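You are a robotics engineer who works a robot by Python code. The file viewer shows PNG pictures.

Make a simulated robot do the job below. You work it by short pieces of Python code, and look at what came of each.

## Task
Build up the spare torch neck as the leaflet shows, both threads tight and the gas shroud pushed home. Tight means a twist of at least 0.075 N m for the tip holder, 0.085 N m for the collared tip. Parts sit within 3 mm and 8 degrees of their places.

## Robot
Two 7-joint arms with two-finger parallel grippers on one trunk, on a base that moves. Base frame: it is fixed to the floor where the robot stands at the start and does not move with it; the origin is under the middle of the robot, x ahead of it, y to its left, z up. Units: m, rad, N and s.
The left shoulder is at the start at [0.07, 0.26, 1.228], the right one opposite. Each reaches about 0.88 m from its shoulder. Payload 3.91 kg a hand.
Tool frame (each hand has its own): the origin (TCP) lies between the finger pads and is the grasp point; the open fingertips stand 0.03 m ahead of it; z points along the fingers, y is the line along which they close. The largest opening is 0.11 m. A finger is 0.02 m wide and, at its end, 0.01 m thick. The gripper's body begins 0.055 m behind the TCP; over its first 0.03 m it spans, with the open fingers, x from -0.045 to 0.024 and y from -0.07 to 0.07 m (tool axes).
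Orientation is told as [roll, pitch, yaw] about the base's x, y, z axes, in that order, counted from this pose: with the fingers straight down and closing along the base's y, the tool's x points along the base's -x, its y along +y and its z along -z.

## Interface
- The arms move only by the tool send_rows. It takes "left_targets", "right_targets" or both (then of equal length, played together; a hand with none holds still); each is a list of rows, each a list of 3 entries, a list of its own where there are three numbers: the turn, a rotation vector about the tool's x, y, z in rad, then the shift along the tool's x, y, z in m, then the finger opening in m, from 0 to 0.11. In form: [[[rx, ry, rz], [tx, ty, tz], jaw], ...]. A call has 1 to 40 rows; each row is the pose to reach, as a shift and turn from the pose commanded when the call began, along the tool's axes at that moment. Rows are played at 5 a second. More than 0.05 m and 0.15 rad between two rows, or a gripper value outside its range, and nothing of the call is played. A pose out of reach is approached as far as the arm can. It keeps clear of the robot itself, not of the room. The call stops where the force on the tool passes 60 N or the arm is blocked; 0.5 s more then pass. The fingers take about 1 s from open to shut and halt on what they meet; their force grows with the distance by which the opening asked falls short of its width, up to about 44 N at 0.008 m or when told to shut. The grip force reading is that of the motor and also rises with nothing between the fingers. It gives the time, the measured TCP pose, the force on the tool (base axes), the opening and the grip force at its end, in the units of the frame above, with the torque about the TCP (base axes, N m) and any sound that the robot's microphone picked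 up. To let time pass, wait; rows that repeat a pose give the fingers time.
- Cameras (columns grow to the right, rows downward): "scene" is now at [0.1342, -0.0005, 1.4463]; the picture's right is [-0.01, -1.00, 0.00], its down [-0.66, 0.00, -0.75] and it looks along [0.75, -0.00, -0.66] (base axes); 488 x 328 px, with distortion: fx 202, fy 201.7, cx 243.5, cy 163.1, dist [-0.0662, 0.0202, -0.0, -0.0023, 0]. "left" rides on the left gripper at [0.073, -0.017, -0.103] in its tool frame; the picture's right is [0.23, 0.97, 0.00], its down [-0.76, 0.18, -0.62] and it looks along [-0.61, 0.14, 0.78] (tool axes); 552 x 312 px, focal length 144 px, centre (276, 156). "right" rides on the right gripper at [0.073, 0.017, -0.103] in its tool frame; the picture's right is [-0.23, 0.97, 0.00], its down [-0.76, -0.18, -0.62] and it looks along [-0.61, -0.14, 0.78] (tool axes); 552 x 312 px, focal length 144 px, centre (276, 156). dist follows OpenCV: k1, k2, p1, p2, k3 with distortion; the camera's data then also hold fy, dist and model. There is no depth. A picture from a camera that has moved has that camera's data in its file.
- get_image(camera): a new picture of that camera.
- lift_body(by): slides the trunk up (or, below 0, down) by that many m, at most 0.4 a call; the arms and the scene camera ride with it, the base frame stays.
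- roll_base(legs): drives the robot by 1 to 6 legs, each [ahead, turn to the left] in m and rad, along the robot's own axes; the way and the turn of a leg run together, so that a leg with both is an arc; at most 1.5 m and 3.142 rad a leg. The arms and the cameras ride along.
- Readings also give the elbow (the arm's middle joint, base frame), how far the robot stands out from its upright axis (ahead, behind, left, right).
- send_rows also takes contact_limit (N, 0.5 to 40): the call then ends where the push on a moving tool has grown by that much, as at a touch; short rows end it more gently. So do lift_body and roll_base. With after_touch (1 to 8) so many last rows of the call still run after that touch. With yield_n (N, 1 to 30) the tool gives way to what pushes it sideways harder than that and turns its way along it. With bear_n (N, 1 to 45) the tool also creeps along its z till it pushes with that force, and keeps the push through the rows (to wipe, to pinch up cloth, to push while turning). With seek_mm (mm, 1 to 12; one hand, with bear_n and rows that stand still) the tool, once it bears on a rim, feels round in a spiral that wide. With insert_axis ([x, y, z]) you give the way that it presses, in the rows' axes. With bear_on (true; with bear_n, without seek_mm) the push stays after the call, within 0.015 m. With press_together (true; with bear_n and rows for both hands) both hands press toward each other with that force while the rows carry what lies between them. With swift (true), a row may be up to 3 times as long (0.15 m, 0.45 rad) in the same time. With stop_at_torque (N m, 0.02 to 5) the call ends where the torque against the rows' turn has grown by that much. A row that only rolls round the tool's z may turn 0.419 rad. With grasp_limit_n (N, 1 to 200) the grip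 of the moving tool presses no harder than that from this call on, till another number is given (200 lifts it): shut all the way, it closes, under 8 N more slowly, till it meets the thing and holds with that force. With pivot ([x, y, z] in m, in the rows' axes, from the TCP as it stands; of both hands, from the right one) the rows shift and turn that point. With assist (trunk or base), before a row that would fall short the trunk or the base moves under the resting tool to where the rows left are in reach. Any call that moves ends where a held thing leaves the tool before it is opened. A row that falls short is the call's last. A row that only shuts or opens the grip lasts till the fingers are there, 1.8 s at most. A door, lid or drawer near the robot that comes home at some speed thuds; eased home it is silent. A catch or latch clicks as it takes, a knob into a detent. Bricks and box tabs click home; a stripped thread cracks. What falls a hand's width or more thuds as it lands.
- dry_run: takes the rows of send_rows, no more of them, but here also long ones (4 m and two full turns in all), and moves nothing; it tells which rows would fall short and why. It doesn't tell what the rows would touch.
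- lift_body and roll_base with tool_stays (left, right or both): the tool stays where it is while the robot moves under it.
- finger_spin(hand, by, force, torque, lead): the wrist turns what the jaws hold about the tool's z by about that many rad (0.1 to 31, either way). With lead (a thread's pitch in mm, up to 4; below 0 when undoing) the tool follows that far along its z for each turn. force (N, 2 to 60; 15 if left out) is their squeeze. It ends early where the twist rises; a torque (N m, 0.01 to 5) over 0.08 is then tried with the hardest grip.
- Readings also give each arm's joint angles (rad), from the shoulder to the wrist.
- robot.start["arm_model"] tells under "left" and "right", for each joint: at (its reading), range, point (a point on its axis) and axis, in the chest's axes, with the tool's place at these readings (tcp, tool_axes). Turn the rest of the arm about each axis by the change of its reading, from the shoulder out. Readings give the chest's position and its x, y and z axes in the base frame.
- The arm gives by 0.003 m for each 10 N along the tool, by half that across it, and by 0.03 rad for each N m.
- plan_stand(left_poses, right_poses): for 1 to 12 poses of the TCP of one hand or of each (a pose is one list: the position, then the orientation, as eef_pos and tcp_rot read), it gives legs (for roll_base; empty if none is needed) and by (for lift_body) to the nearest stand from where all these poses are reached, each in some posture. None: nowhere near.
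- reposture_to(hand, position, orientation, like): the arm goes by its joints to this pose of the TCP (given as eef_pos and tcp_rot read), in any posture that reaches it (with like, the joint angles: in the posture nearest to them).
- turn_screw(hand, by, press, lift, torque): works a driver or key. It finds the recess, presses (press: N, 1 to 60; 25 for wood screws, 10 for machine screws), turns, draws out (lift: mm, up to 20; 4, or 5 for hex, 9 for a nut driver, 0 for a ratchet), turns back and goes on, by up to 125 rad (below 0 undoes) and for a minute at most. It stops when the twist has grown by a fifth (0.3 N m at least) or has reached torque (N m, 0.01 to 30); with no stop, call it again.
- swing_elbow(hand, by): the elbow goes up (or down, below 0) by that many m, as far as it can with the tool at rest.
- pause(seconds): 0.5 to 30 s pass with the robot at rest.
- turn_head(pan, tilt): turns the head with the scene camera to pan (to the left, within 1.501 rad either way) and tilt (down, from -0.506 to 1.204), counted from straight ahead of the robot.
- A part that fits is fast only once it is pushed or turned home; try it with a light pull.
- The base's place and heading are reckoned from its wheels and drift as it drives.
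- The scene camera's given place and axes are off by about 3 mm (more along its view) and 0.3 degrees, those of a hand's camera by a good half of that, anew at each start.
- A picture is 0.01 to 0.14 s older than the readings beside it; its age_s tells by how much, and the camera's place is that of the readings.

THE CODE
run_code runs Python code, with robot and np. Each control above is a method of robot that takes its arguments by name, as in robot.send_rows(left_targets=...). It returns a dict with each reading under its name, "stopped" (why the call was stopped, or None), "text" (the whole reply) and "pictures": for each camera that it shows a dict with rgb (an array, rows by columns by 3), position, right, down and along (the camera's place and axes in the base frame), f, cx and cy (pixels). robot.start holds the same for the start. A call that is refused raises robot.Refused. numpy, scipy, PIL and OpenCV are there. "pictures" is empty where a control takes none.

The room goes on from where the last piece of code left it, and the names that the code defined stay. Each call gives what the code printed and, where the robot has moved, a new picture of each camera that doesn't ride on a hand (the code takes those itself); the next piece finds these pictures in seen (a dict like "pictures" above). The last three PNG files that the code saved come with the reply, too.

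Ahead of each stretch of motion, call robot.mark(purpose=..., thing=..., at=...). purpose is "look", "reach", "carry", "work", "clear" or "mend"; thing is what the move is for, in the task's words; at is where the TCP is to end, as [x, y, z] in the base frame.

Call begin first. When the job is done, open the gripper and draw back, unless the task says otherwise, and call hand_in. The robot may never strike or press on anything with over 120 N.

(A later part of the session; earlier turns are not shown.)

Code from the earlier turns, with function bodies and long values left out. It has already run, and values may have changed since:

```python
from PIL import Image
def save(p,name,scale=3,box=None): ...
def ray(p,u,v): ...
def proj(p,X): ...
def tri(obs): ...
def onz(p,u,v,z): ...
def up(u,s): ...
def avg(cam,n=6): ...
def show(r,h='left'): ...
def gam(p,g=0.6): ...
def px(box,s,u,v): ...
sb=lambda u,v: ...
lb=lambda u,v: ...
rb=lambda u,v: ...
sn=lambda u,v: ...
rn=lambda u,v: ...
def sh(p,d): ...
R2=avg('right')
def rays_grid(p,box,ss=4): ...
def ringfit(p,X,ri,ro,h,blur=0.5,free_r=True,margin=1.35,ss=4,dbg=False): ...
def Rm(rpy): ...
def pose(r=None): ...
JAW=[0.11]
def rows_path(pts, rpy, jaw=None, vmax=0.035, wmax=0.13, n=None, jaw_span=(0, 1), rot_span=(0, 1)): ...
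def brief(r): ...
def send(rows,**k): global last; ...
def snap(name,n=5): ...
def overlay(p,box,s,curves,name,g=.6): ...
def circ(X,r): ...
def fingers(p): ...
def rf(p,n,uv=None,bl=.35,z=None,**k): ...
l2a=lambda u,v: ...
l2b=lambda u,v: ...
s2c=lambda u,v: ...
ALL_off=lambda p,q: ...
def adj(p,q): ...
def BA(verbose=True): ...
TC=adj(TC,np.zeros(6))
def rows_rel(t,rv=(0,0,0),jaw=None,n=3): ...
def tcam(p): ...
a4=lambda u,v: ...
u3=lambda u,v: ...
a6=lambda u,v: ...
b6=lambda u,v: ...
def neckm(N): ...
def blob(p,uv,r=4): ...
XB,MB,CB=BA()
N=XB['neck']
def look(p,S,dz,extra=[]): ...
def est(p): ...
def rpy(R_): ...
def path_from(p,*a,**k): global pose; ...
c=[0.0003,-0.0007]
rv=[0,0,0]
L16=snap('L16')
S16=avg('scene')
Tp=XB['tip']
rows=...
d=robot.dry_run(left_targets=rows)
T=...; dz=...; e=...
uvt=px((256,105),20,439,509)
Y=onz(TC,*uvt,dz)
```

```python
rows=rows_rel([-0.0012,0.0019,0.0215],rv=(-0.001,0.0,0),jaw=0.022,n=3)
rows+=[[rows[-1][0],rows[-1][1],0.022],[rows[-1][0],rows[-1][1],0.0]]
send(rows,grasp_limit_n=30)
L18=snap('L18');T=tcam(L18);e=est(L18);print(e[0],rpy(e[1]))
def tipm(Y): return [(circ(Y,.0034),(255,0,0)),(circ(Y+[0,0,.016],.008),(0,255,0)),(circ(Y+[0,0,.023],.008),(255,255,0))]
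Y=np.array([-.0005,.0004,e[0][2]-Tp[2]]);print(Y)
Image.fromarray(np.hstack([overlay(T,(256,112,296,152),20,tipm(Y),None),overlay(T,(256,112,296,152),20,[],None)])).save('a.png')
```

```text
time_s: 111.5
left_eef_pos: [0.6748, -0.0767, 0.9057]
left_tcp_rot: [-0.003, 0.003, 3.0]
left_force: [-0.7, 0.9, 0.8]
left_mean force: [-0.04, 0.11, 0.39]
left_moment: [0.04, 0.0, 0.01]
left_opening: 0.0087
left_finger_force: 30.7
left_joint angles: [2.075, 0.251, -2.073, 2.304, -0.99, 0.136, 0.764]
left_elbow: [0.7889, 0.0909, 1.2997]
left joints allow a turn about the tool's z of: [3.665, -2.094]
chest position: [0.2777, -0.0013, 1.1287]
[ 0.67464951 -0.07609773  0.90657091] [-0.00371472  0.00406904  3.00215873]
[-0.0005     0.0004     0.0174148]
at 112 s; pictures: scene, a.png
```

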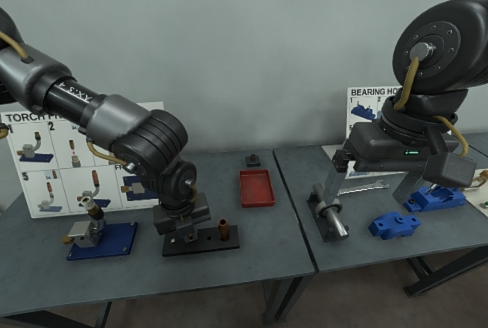

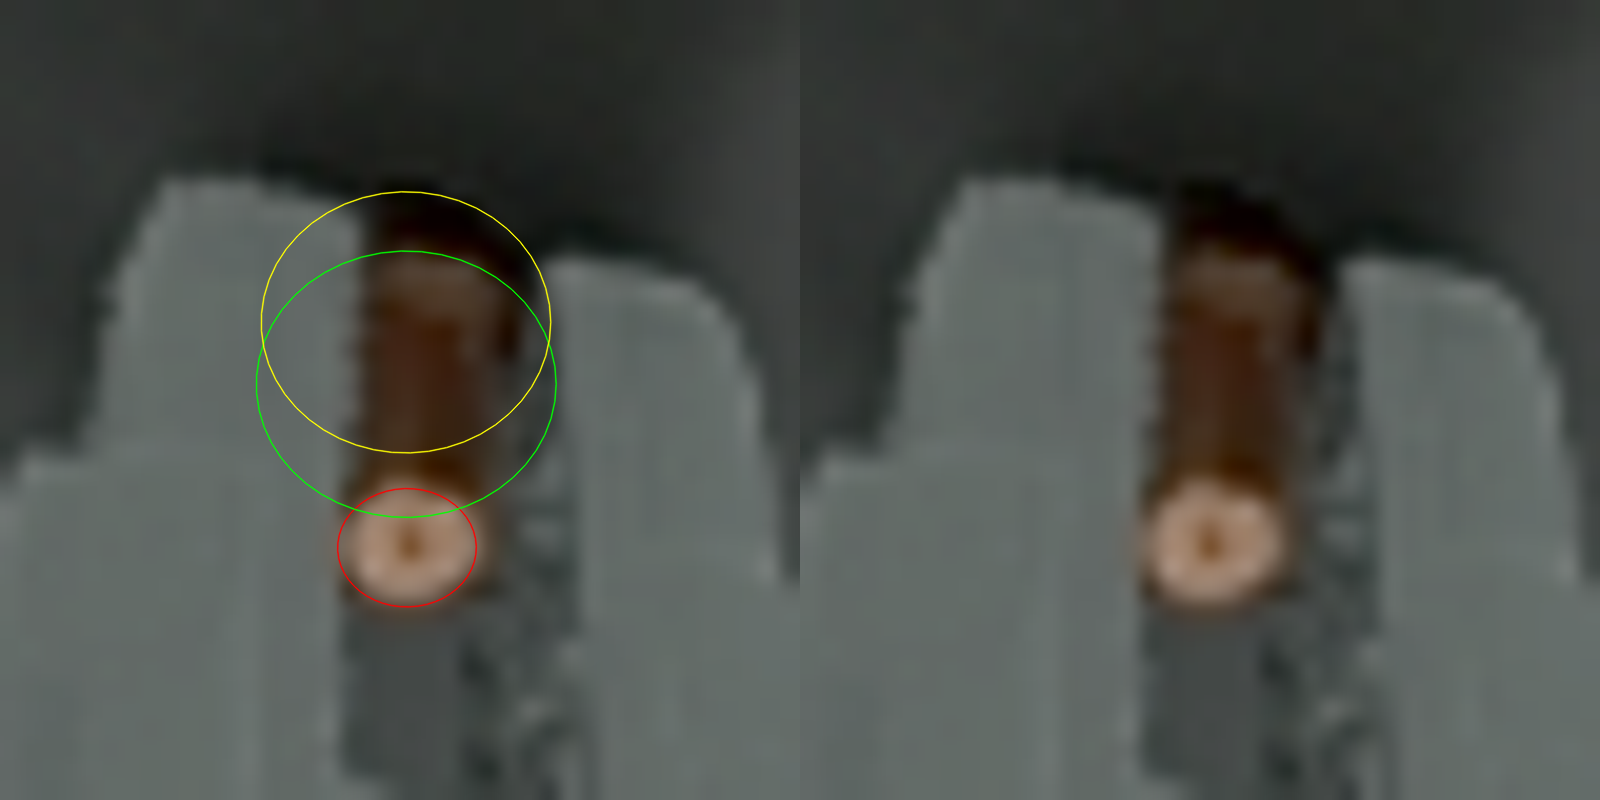

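```python
rows=path_from(L18,[[e[0][0],e[0][1],1.0],[0.728,0.015,1.094],[0.7778,0.0927,1.094]],[-0.001,0.002,3.0],vmax=.03)
d=robot.dry_run(left_targets=rows);print(len(rows),d['text'])
if 'every row' in d['text']:
    robot.mark(purpose='carry',thing='collared tip',at=[0.7778,0.0927,1.066])
    send(rows)
    L19=snap('L19');S19=avg('scene');e=est(L19);print(e[0],rpy(e[1]));T=tcam(L19)
    Yh,rr,uv=ringfit(T,[0,0,e[0][2]-1.020],.004,.006,-.002,.35);print('holder in tool',Yh,rr,uv)
    Image.fromarray(np.hstack([overlay(T,(256,98,296,148),20,tipm(Y)+[(circ(Yh,.004),(0,255,255)),(circ(Yh+[0,0,.002],.01),(0,255,255))],None),overlay(T,(256,98,296,148),20,[],None)])).save('b.png')
    save(gam(S19,.7),'s.png',16,(55,165,120,225))
```

```text
14 every row is in reach
time_s: 114.9
left_eef_pos: [0.7787, 0.0915, 1.0924]
left_tcp_rot: [0.002, 0.001, 3.0]
left_force: [0.1, 0.1, 1.0]
left_moment: [0.0, -0.01, -0.03]
left_opening: 0.0087
left_finger_force: 30.0
left_joint angles: [2.627, 0.792, -2.182, 2.218, -1.325, 0.67, 0.082]
left_elbow: [0.722, 0.3359, 1.3681]
left joints allow a turn about the tool's z of: [2.967, -2.793]
chest position: [0.2783, -0.0011, 1.1302]
[0.77879845 0.09156367 1.09305898] [2.59013893e-03 3.12050488e-03 3.00010617e+00]
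holder in tool [-0.00066435 -0.00144246  0.07305898] [2.58047905 6.54594803] [274.31187839 115.57701427]
at 115 s; pictures: scene, b.png, s.png
```

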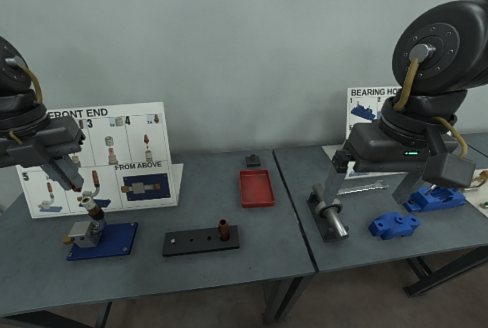

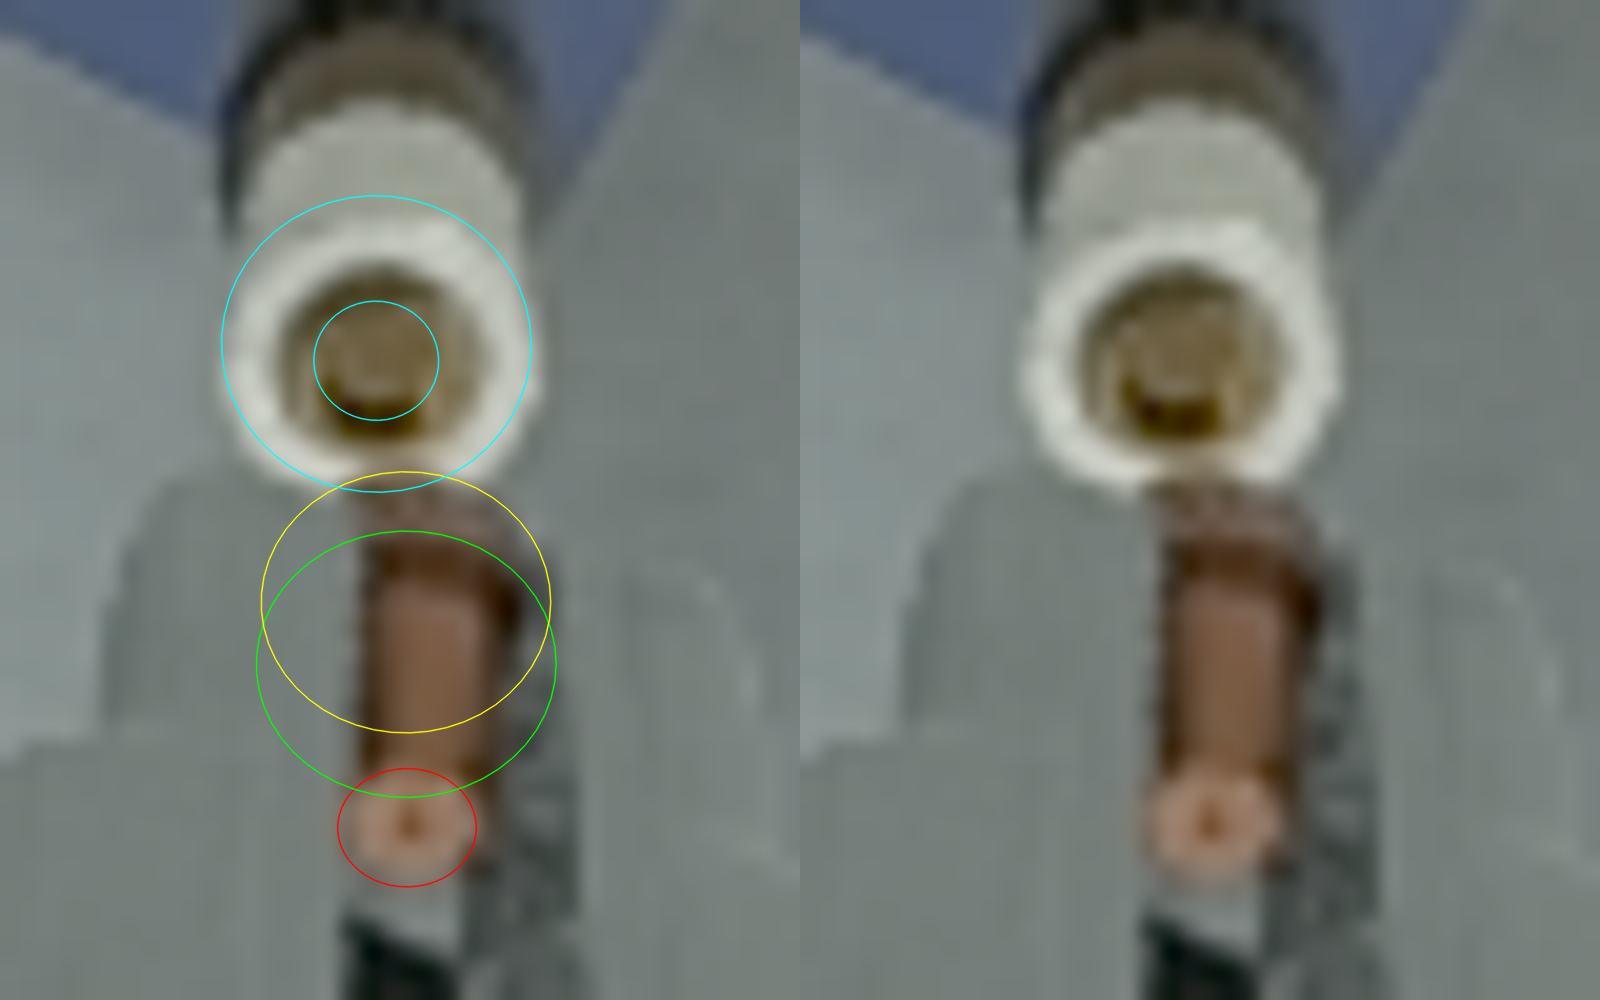

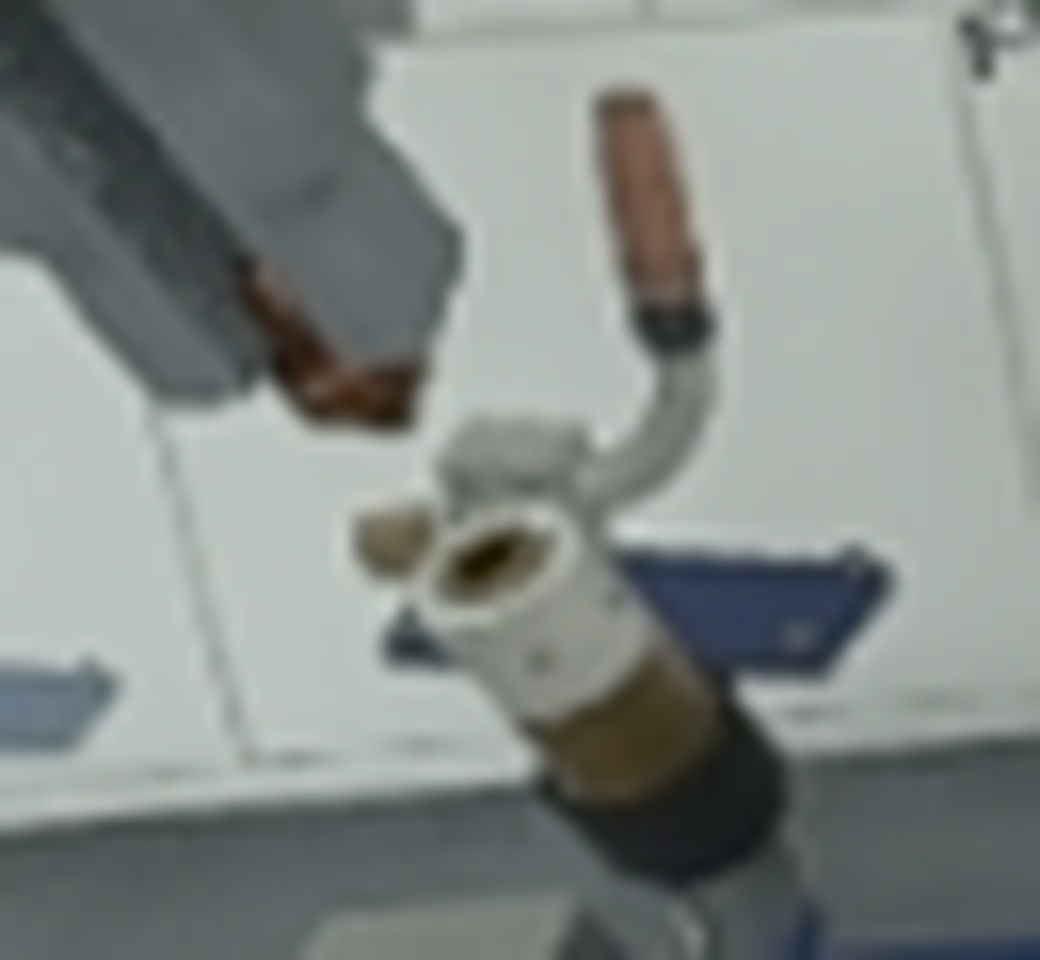

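```python
print(onz(TC,*px((256,98),20,379,376),e[0][2]-1.020))
c=[-0.0012,-0.0017];rv=[0.001,0,0]
rows=[[rv,[c[0],c[1],z],0.0] for z in (0.005,0.010,0.015,0.019,0.022,0.024,0.026,0.028,0.030,0.032,0.034)]
send(rows,contact_limit=3)
L20=snap('L20');S20=avg('scene');e=est(L20);print(e[0],rpy(e[1]));T=tcam(L20)
def stack(z,c=(-.0004,.0004)):
    return [(circ([*c,z-1.0183],.01),(0,255,255)),(circ([*c,z-0.9983],.01),(0,255,255)),(circ([*c,z-0.9793],.01),(255,0,255))]
Image.fromarray(np.hstack([overlay(T,(256,98,296,148),20,tipm(Y)+stack(e[0][2]),None),overlay(T,(256,98,296,148),20,[],None)])).save('b.png')
save(gam(S20,.7),'s.png',16,(55,165,120,225))
```

```text
[-0.00159948 -0.00101453  0.07305898]
time_s: 117.1
left_eef_pos: [0.7773, 0.0927, 1.0679]
left_tcp_rot: [0.003, 0.001, 2.998]
left_force: [-1.5, -0.8, 0.2]
left_moment: [0.02, -0.02, -0.02]
left_opening: 0.0087
left_finger_force: 25.3
left_joint angles: [2.576, 0.817, -2.182, 2.265, -1.297, 0.604, 0.122]
left_elbow: [0.7337, 0.3374, 1.3538]
left joints allow a turn about the tool's z of: [3.142, -2.793]
chest position: [0.2781, -0.001, 1.1302]
stopped in row 9 (left hand): the force on the tool changed by as much as was asked; the commanded pose now lies on the row's line, as far along as the tool got
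[0.7775452  0.09292677 1.06774309] [2.44227466e-03 2.14464986e-03 2.99880154e+00]
at 117 s; pictures: scene, b.png, s.png
```

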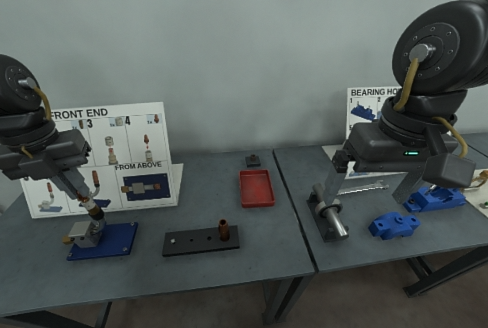

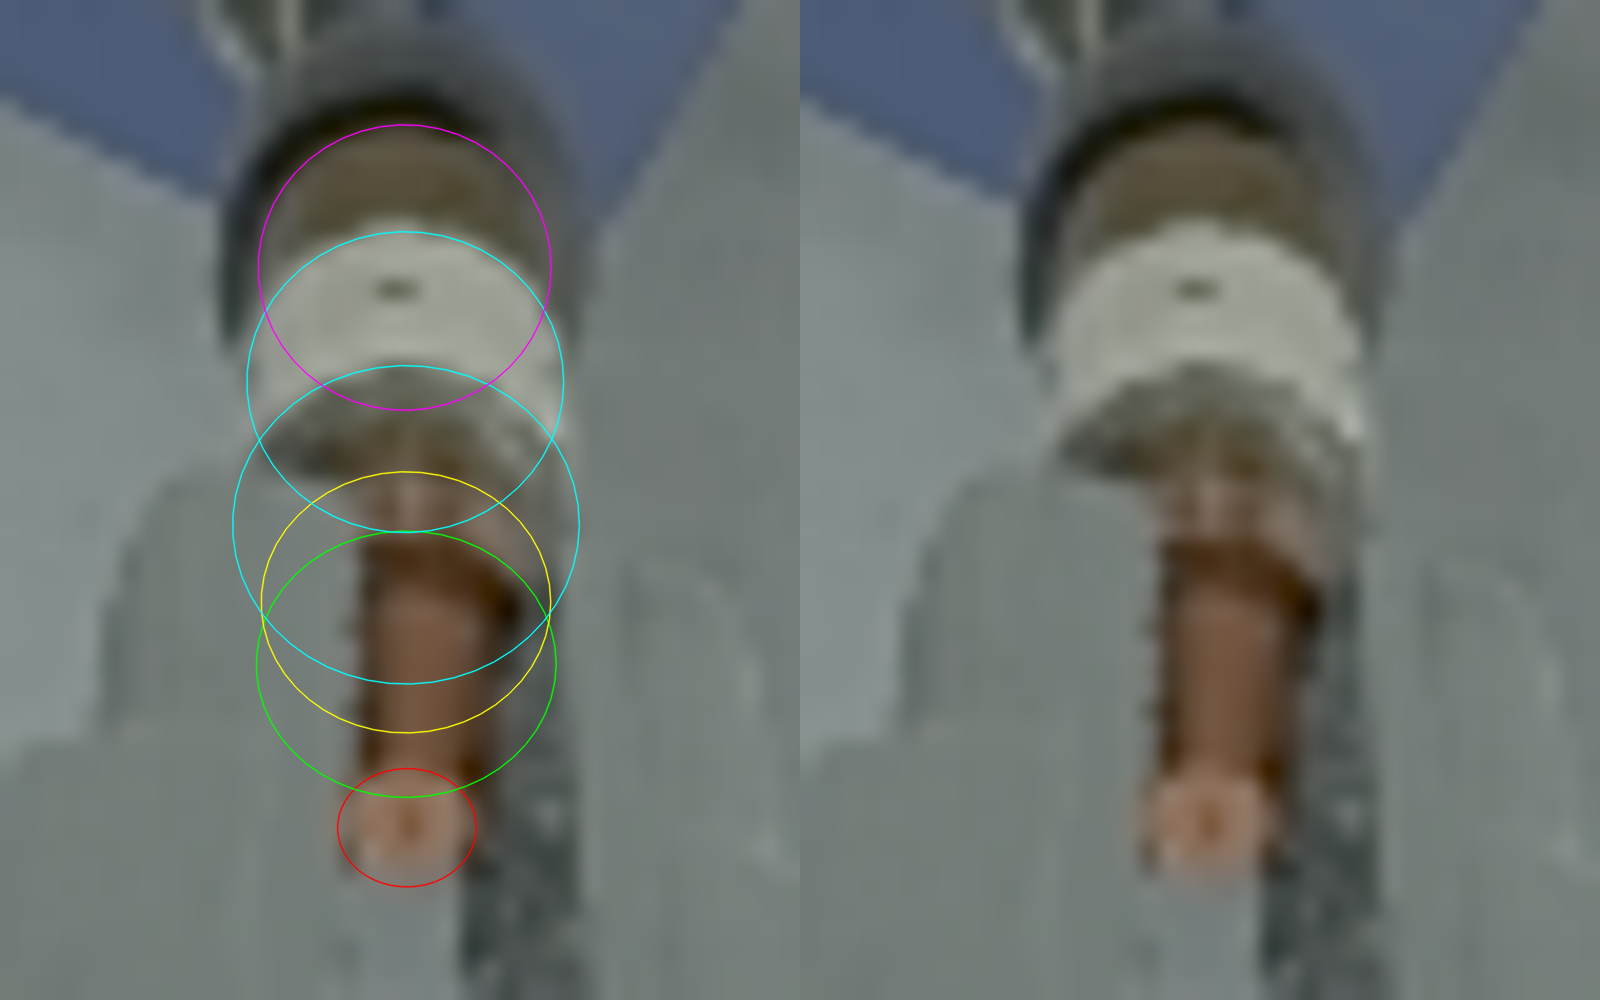

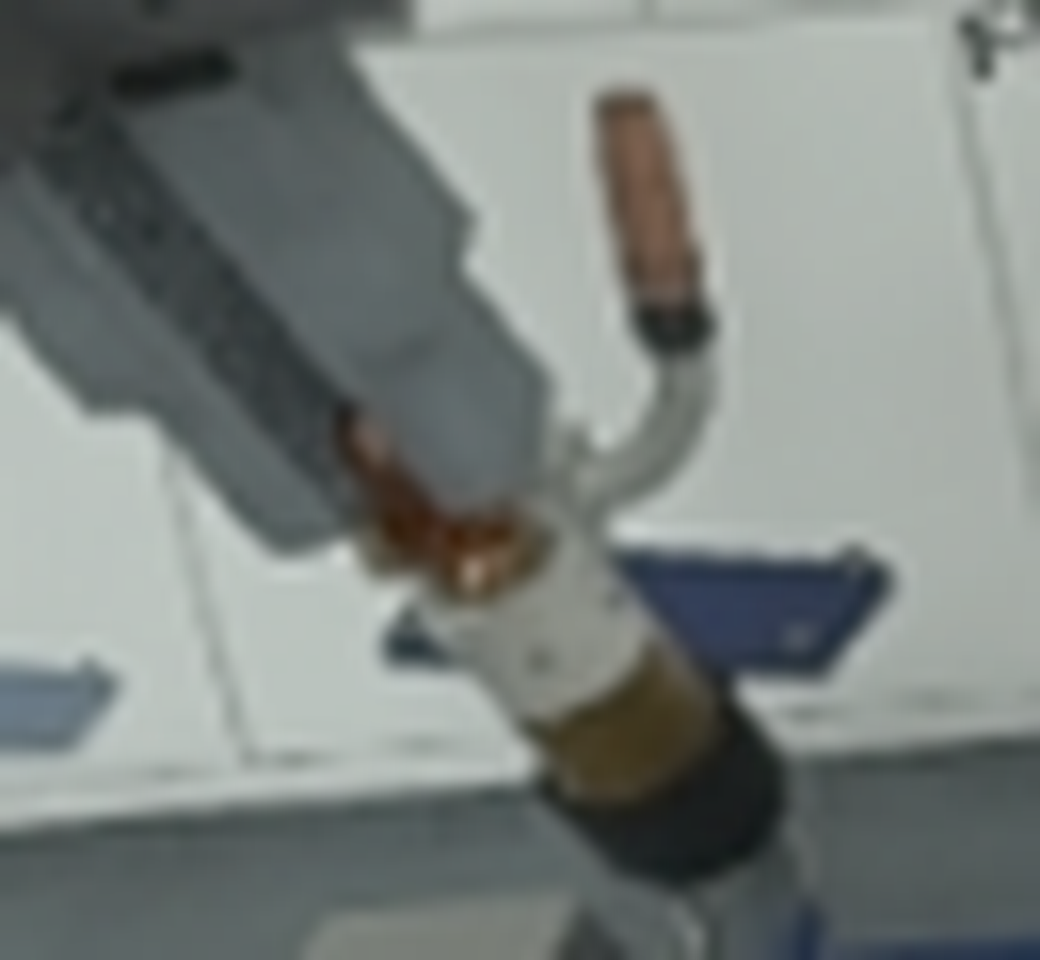

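```python
robot.mark(purpose='work',thing='collared tip',at=[0.7776,0.0928,1.060])
rows=[[[0,0,a],[0,0,0],0.0] for a in (0,0,0.1,0.3,0.55,0.8,1.05,1.3,1.5,1.5,1.5)]
send(rows,bear_n=5,stop_at_torque=0.15)
def chk(name):
    global e,T
    p=snap(name);S=avg('scene');e=est(p);print(e[0],rpy(e[1]));T=tcam(p)
    Image.fromarray(np.hstack([overlay(T,(256,98,296,148),16,tipm(Y)+stack(e[0][2]),None),overlay(T,(256,98,296,148),16,[],None),overlay(S,(62,172,110,222),16,[],None,.7)])).save('b.png')
    return p,S
L21,S21=chk('L21')
```

```text
time_s: 119.5
left_eef_pos: [0.7766, 0.0926, 1.0679]
left_tcp_rot: [-0.003, 0.001, 1.496]
left_force: [-3.1, 0.5, 5.2]
left_mean force: [-1.86, -0.99, 5.07]
left_moment: [-0.02, 0.08, 0.0]
left_opening: 0.0087
left_finger_force: 25.8
left_joint angles: [2.534, 0.833, -2.119, 2.264, -1.344, 0.6, -1.379]
left_elbow: [0.7411, 0.3389, 1.3449]
left joints allow a turn about the tool's z of: [1.571, -4.363]
chest position: [0.2755, -0.0011, 1.1315]
[0.77678323 0.09294529 1.06788307] [-0.00361697  0.0023759   1.49701556]
at 119 s; pictures: scene
```

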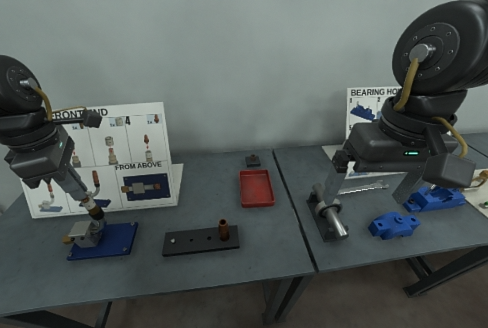

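View /workdir/runs/start0/b.png

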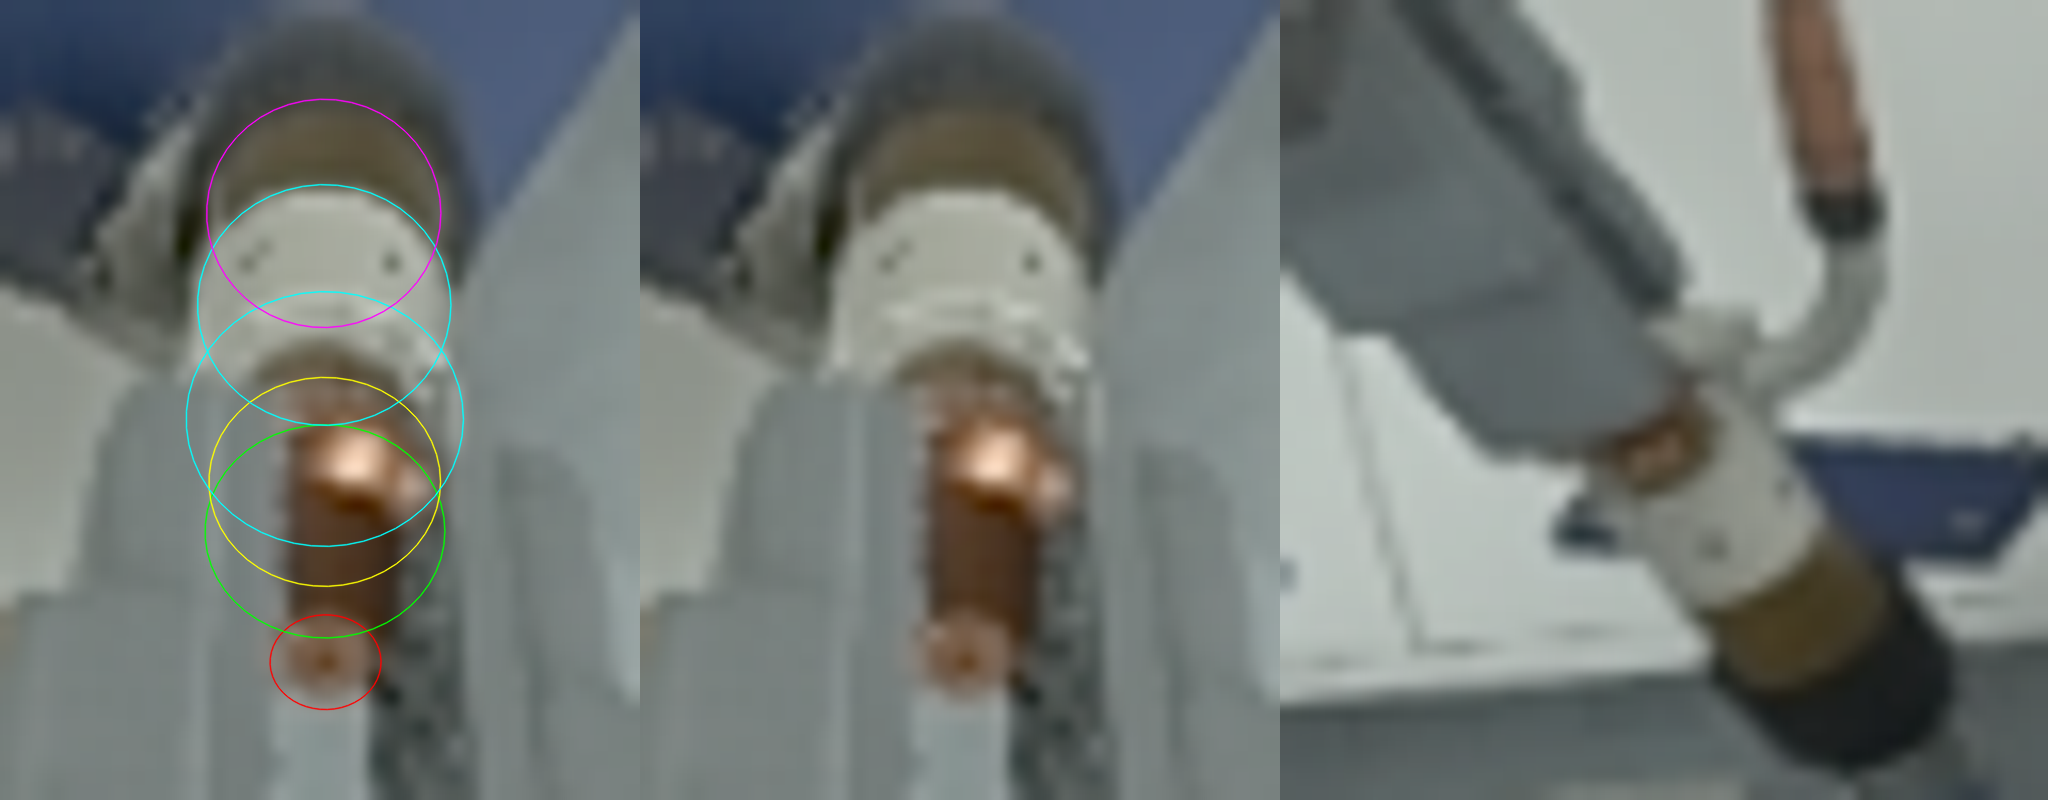

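```python
def chk(name):
    global e,T
    p=snap(name);S=avg('scene');e=est(p);print(e[0],rpy(e[1]));T=tcam(p)
    Image.fromarray(np.hstack([overlay(T,(258,98,294,148),14,tipm(Y)+stack(e[0][2]),None),overlay(T,(258,98,294,148),14,[],None),overlay(S,(62,172,110,222),14,[],None,.7)])).save('b.png')
    return p,S
last=robot.finger_spin(hand='left',by=4.6,force=15,torque=0.125,lead=1.25);brief(last)
JAW[0]=last['left_opening']
L22,S22=chk('L22')
```

```text
time_s: 134.3
left_eef_pos: [0.7776, 0.0932, 1.0655]
left_tcp_rot: [-0.004, -0.001, -3.094]
left_force: [-0.9, 0.0, 0.0]
left_mean force: [0.03, -0.31, -0.31]
left_moment: [-0.01, 0.01, 0.01]
left_opening: 0.0168
left_finger_force: 0.1
left_joint angles: [2.429, 0.862, -1.96, 2.264, -1.459, 0.597, 0.311]
left_elbow: [0.7532, 0.3372, 1.3252]
chest position: [0.2766, -0.0002, 1.1313]
fingers rolled: 4.608
strokes: 3
[0.77740628 0.09237282 1.06548088] [-4.76877119e-03 -5.78457416e-04 -3.09402415e+00]
at 134 s; pictures: scene, b.png
```

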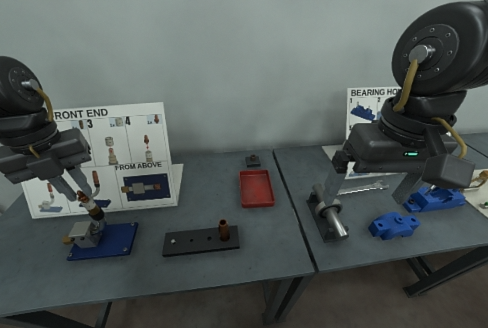

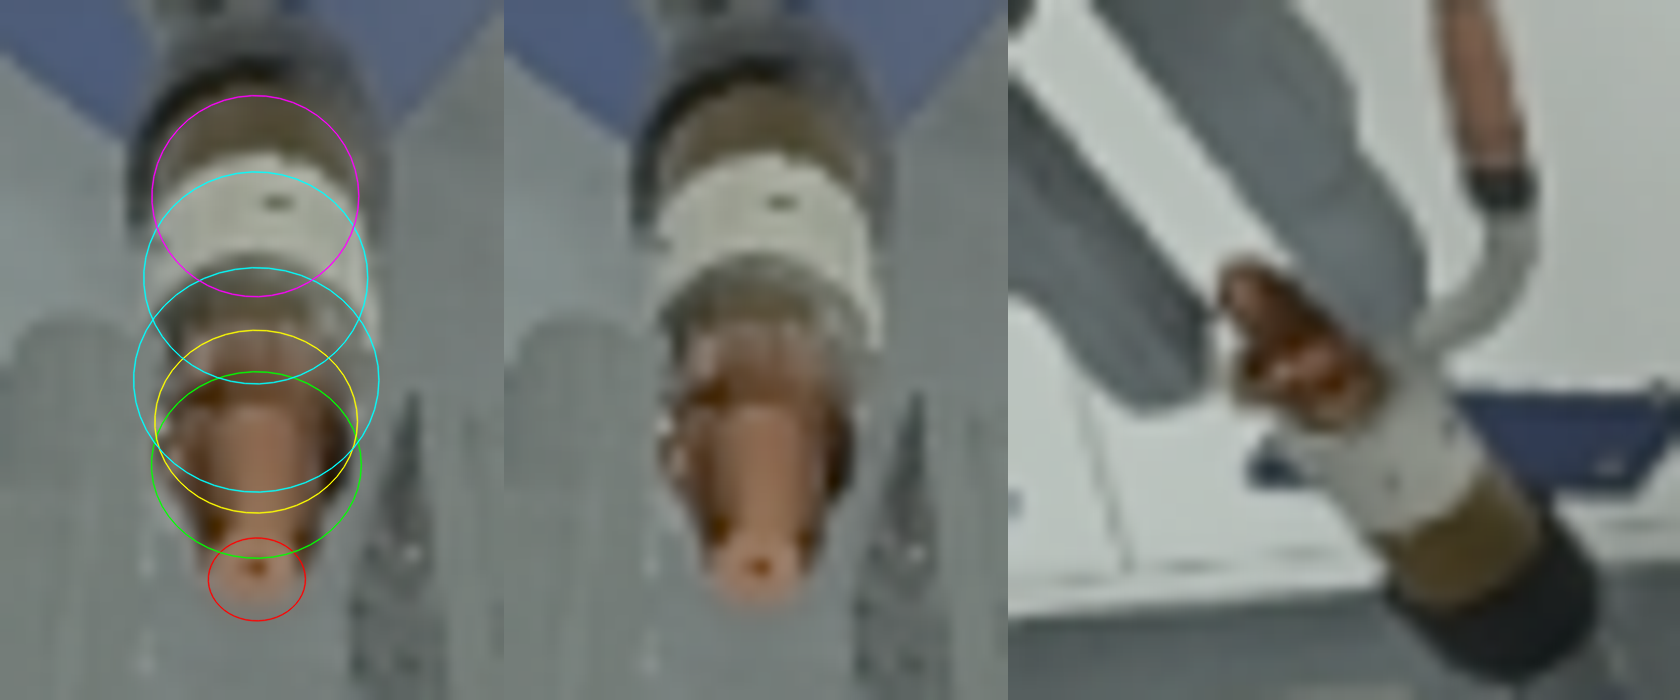

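```python
last=robot.finger_spin(hand='left',by=31,force=15,torque=0.125,lead=1.5);brief(last)
JAW[0]=last['left_opening']
L23,S23=chk('L23')
```

```text
time_s: 187.3
left_eef_pos: [0.7771, 0.0918, 1.0635]
left_tcp_rot: [-0.003, 0.004, 3.024]
left_force: [-0.2, -0.4, -0.6]
left_mean force: [-0.24, 0.13, -0.16]
left_moment: [-0.03, 0.01, 0.02]
left_opening: 0.0165
left_finger_force: 0.1
left_joint angles: [2.396, 0.871, -1.92, 2.272, -1.48, 0.583, 0.154]
left_elbow: [0.7576, 0.3381, 1.3203]
chest position: [0.2768, -0.0002, 1.1313]
fingers rolled: 18.937
strokes: 10
stopped: the twist at the wrist rose to the torque asked for
[0.77795729 0.09217754 1.06313407] [-0.00379342  0.00368741  3.02329005]
at 187 s; pictures: scene, b.png
```

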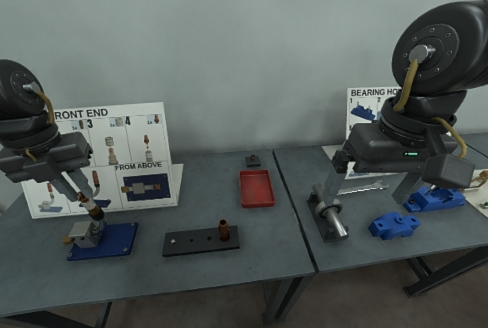

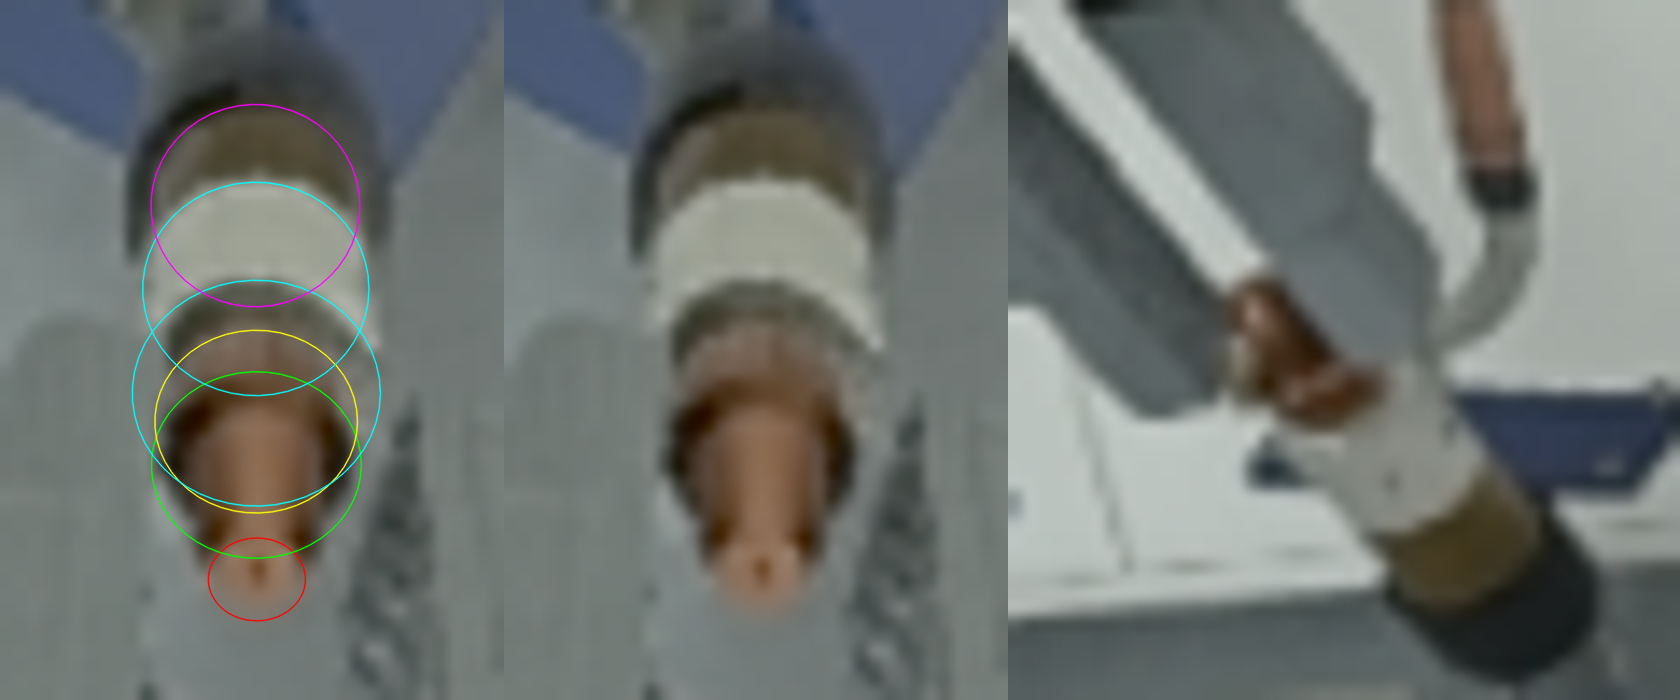

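```python
Sh=XB['shroud']
rows=path_from(L23,[[e[0][0],e[0][1],1.11],[Sh[0]-.0007,Sh[1]-.0015,1.05],[Sh[0]-.0007,Sh[1]-.0015,0.955]],[0,0,3.0],0.044,jaw_span=(.1,.6),vmax=.03)
d=robot.dry_run(left_targets=rows);print(len(rows),d['text'])
if 'every row' in d['text']:
    robot.mark(purpose='reach',thing='gas shroud',at=[Sh[0],Sh[1],0.915])
    send(rows)
    L24=snap('L24');S24=avg('scene');e=est(L24);print(e[0],rpy(e[1]))
    T=tcam(L24);dz=e[0][2]-Sh[2]
    Y,rr,uv=ringfit(T,[0,0,dz],.0077,.010,-.05,.35);print('shroud in tool',Y,rr,uv)
    def shm(Y): return [(circ(Y,.0077),(255,0,0)),(circ(Y,.010),(255,0,0)),(circ(Y+[0,0,.025],.013),(0,255,0)),(circ(Y+[0,0,.07],.013),(255,255,0))]
    Image.fromarray(np.hstack([overlay(T,(251,98,301,158),16,shm(Y),None),overlay(T,(251,98,301,158),16,[],None)])).save('a.png')
    save(gam(S24,.7),'s.png',12,(60,170,145,255))
    overlay(CB['L1'],(62,32,137,72),16,[(circ(Sh,.01),(255,0,0)),(circ(Sh-[0,0,.025],.013),(0,255,0)),(circ(Sh-[0,0,.07],.013),(255,255,0))],'b.png')
```

```text
18 every row is in reach
time_s: 191.4
left_eef_pos: [0.6412, -0.1543, 0.955]
left_tcp_rot: [-0.003, -0.001, 3.002]
left_force: [0.2, -0.1, -0.4]
left_moment: [-0.01, 0.0, -0.03]
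left_opening: 0.0424
left_finger_force: 0.1
left_joint angles: [2.155, 0.072, -1.957, 2.121, -0.986, 0.333, 0.833]
left_elbow: [0.7447, 0.0315, 1.3289]
left joints allow a turn about the tool's z of: [3.84, -2.094]
chest position: [0.2766, -0.0015, 1.1295]
[ 0.64091731 -0.15451964  0.95458618] [-3.45703903e-03 -4.23833935e-04  3.00191642e+00]
shroud in tool [ 0.00132739 -0.0015122   0.01919194] [7.64107862 9.61594401] [274.37104433 136.03830031]
at 191 s; pictures: scene, a.png, s.png, b.png
```

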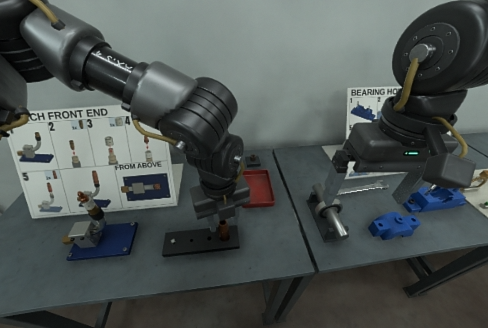

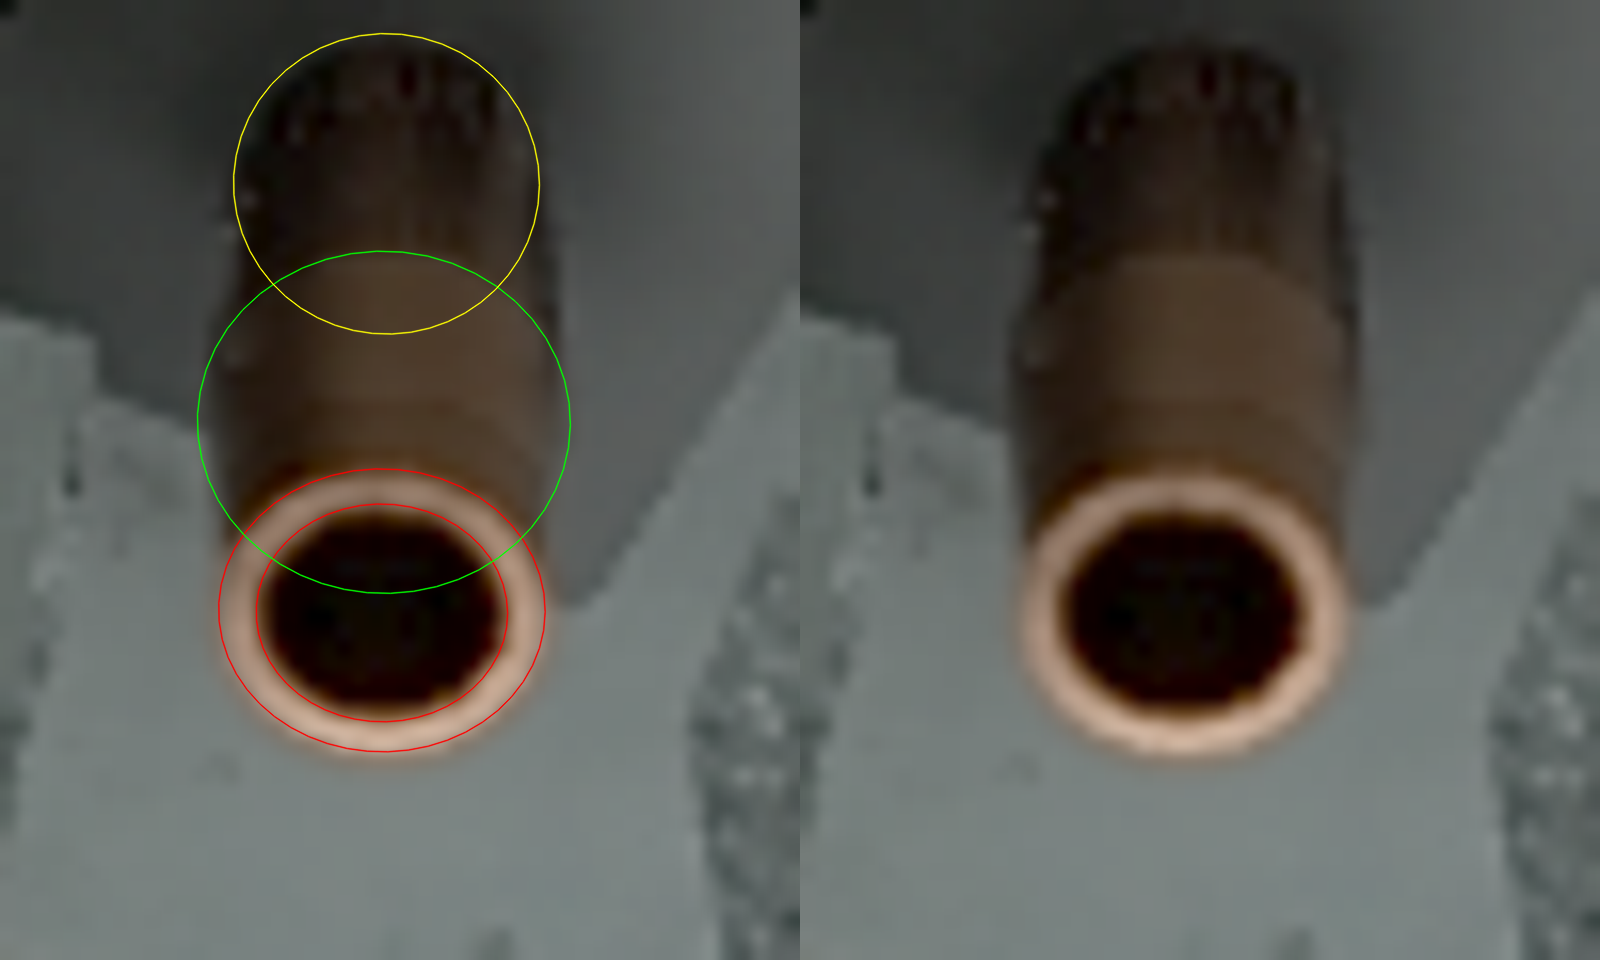

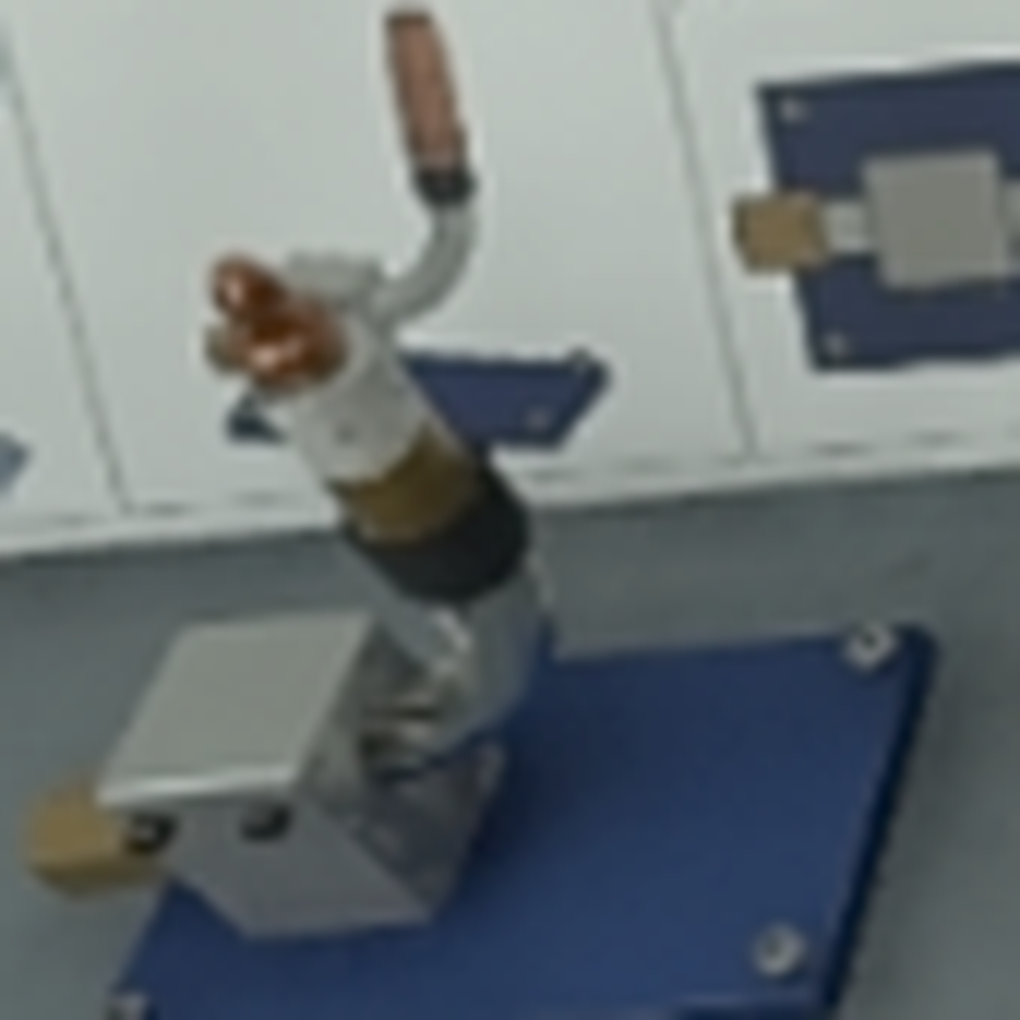

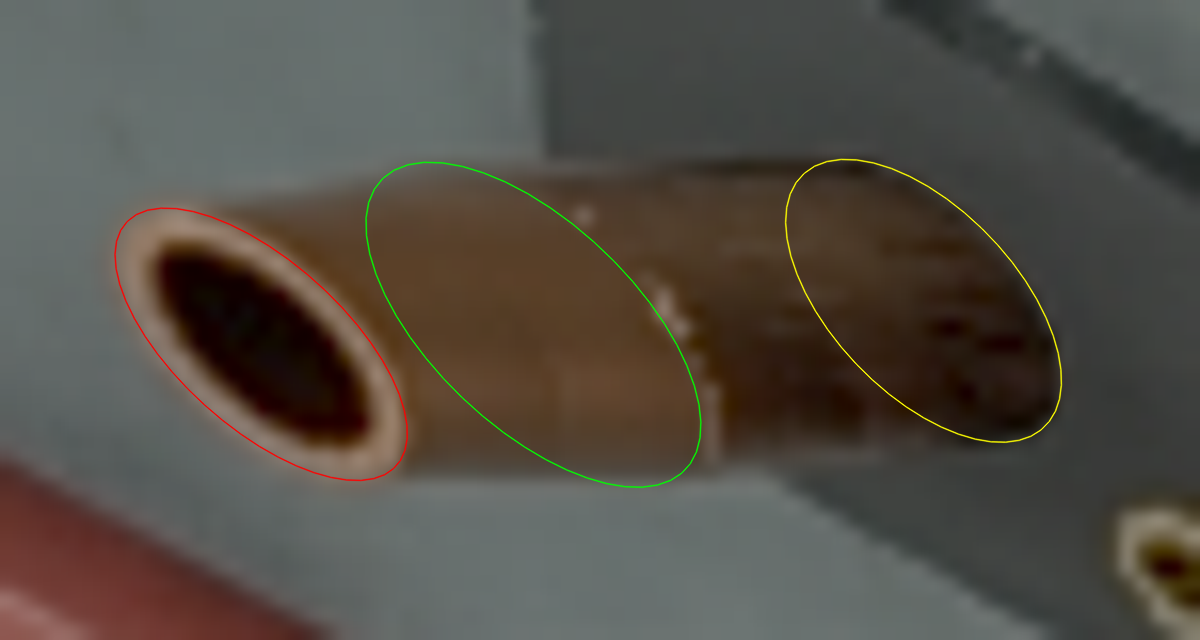

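```python
rows=rows_rel([0.0015,-0.0018,0.042],jaw=0.038,n=4)
rows+=[[rows[-1][0],rows[-1][1],0.038],[rows[-1][0],rows[-1][1],0.0]]
send(rows,grasp_limit_n=40)
L25=snap('L25');T=tcam(L25);e=est(L25);print(e[0],rpy(e[1]))
def shm(Y): return [(circ(Y,.0077),(255,0,0)),(circ(Y,.0097),(255,0,0)),(circ(Y+[0,0,.0265],.0125),(0,255,0)),(circ(Y+[0,0,.07],.0125),(255,255,0))]
Y=np.array([-.0005,.0004,-0.0228])
Image.fromarray(np.hstack([overlay(T,(246,110,306,185),14,shm(Y),None),overlay(T,(246,110,306,185),14,[],None)])).save('a.png')
```

```text
time_s: 193.2
left_eef_pos: [0.6414, -0.1514, 0.9141]
left_tcp_rot: [0.002, -0.003, 3.002]
left_force: [-0.2, 0.1, 0.9]
left_mean force: [0.07, -0.02, 0.13]
left_moment: [0.01, -0.02, -0.03]
left_opening: 0.0247
left_finger_force: 44.6
left_joint angles: [2.073, 0.052, -2.016, 2.129, -0.96, 0.222, 0.831]
left_elbow: [0.7576, 0.0199, 1.298]
left joints allow a turn about the tool's z of: [3.84, -2.094]
chest position: [0.2766, -0.0014, 1.1299]
[ 0.6413947  -0.15139484  0.91302599] [ 1.45235519e-03 -3.11170717e-03  3.00175670e+00]
at 193 s; pictures: scene, a.png
```

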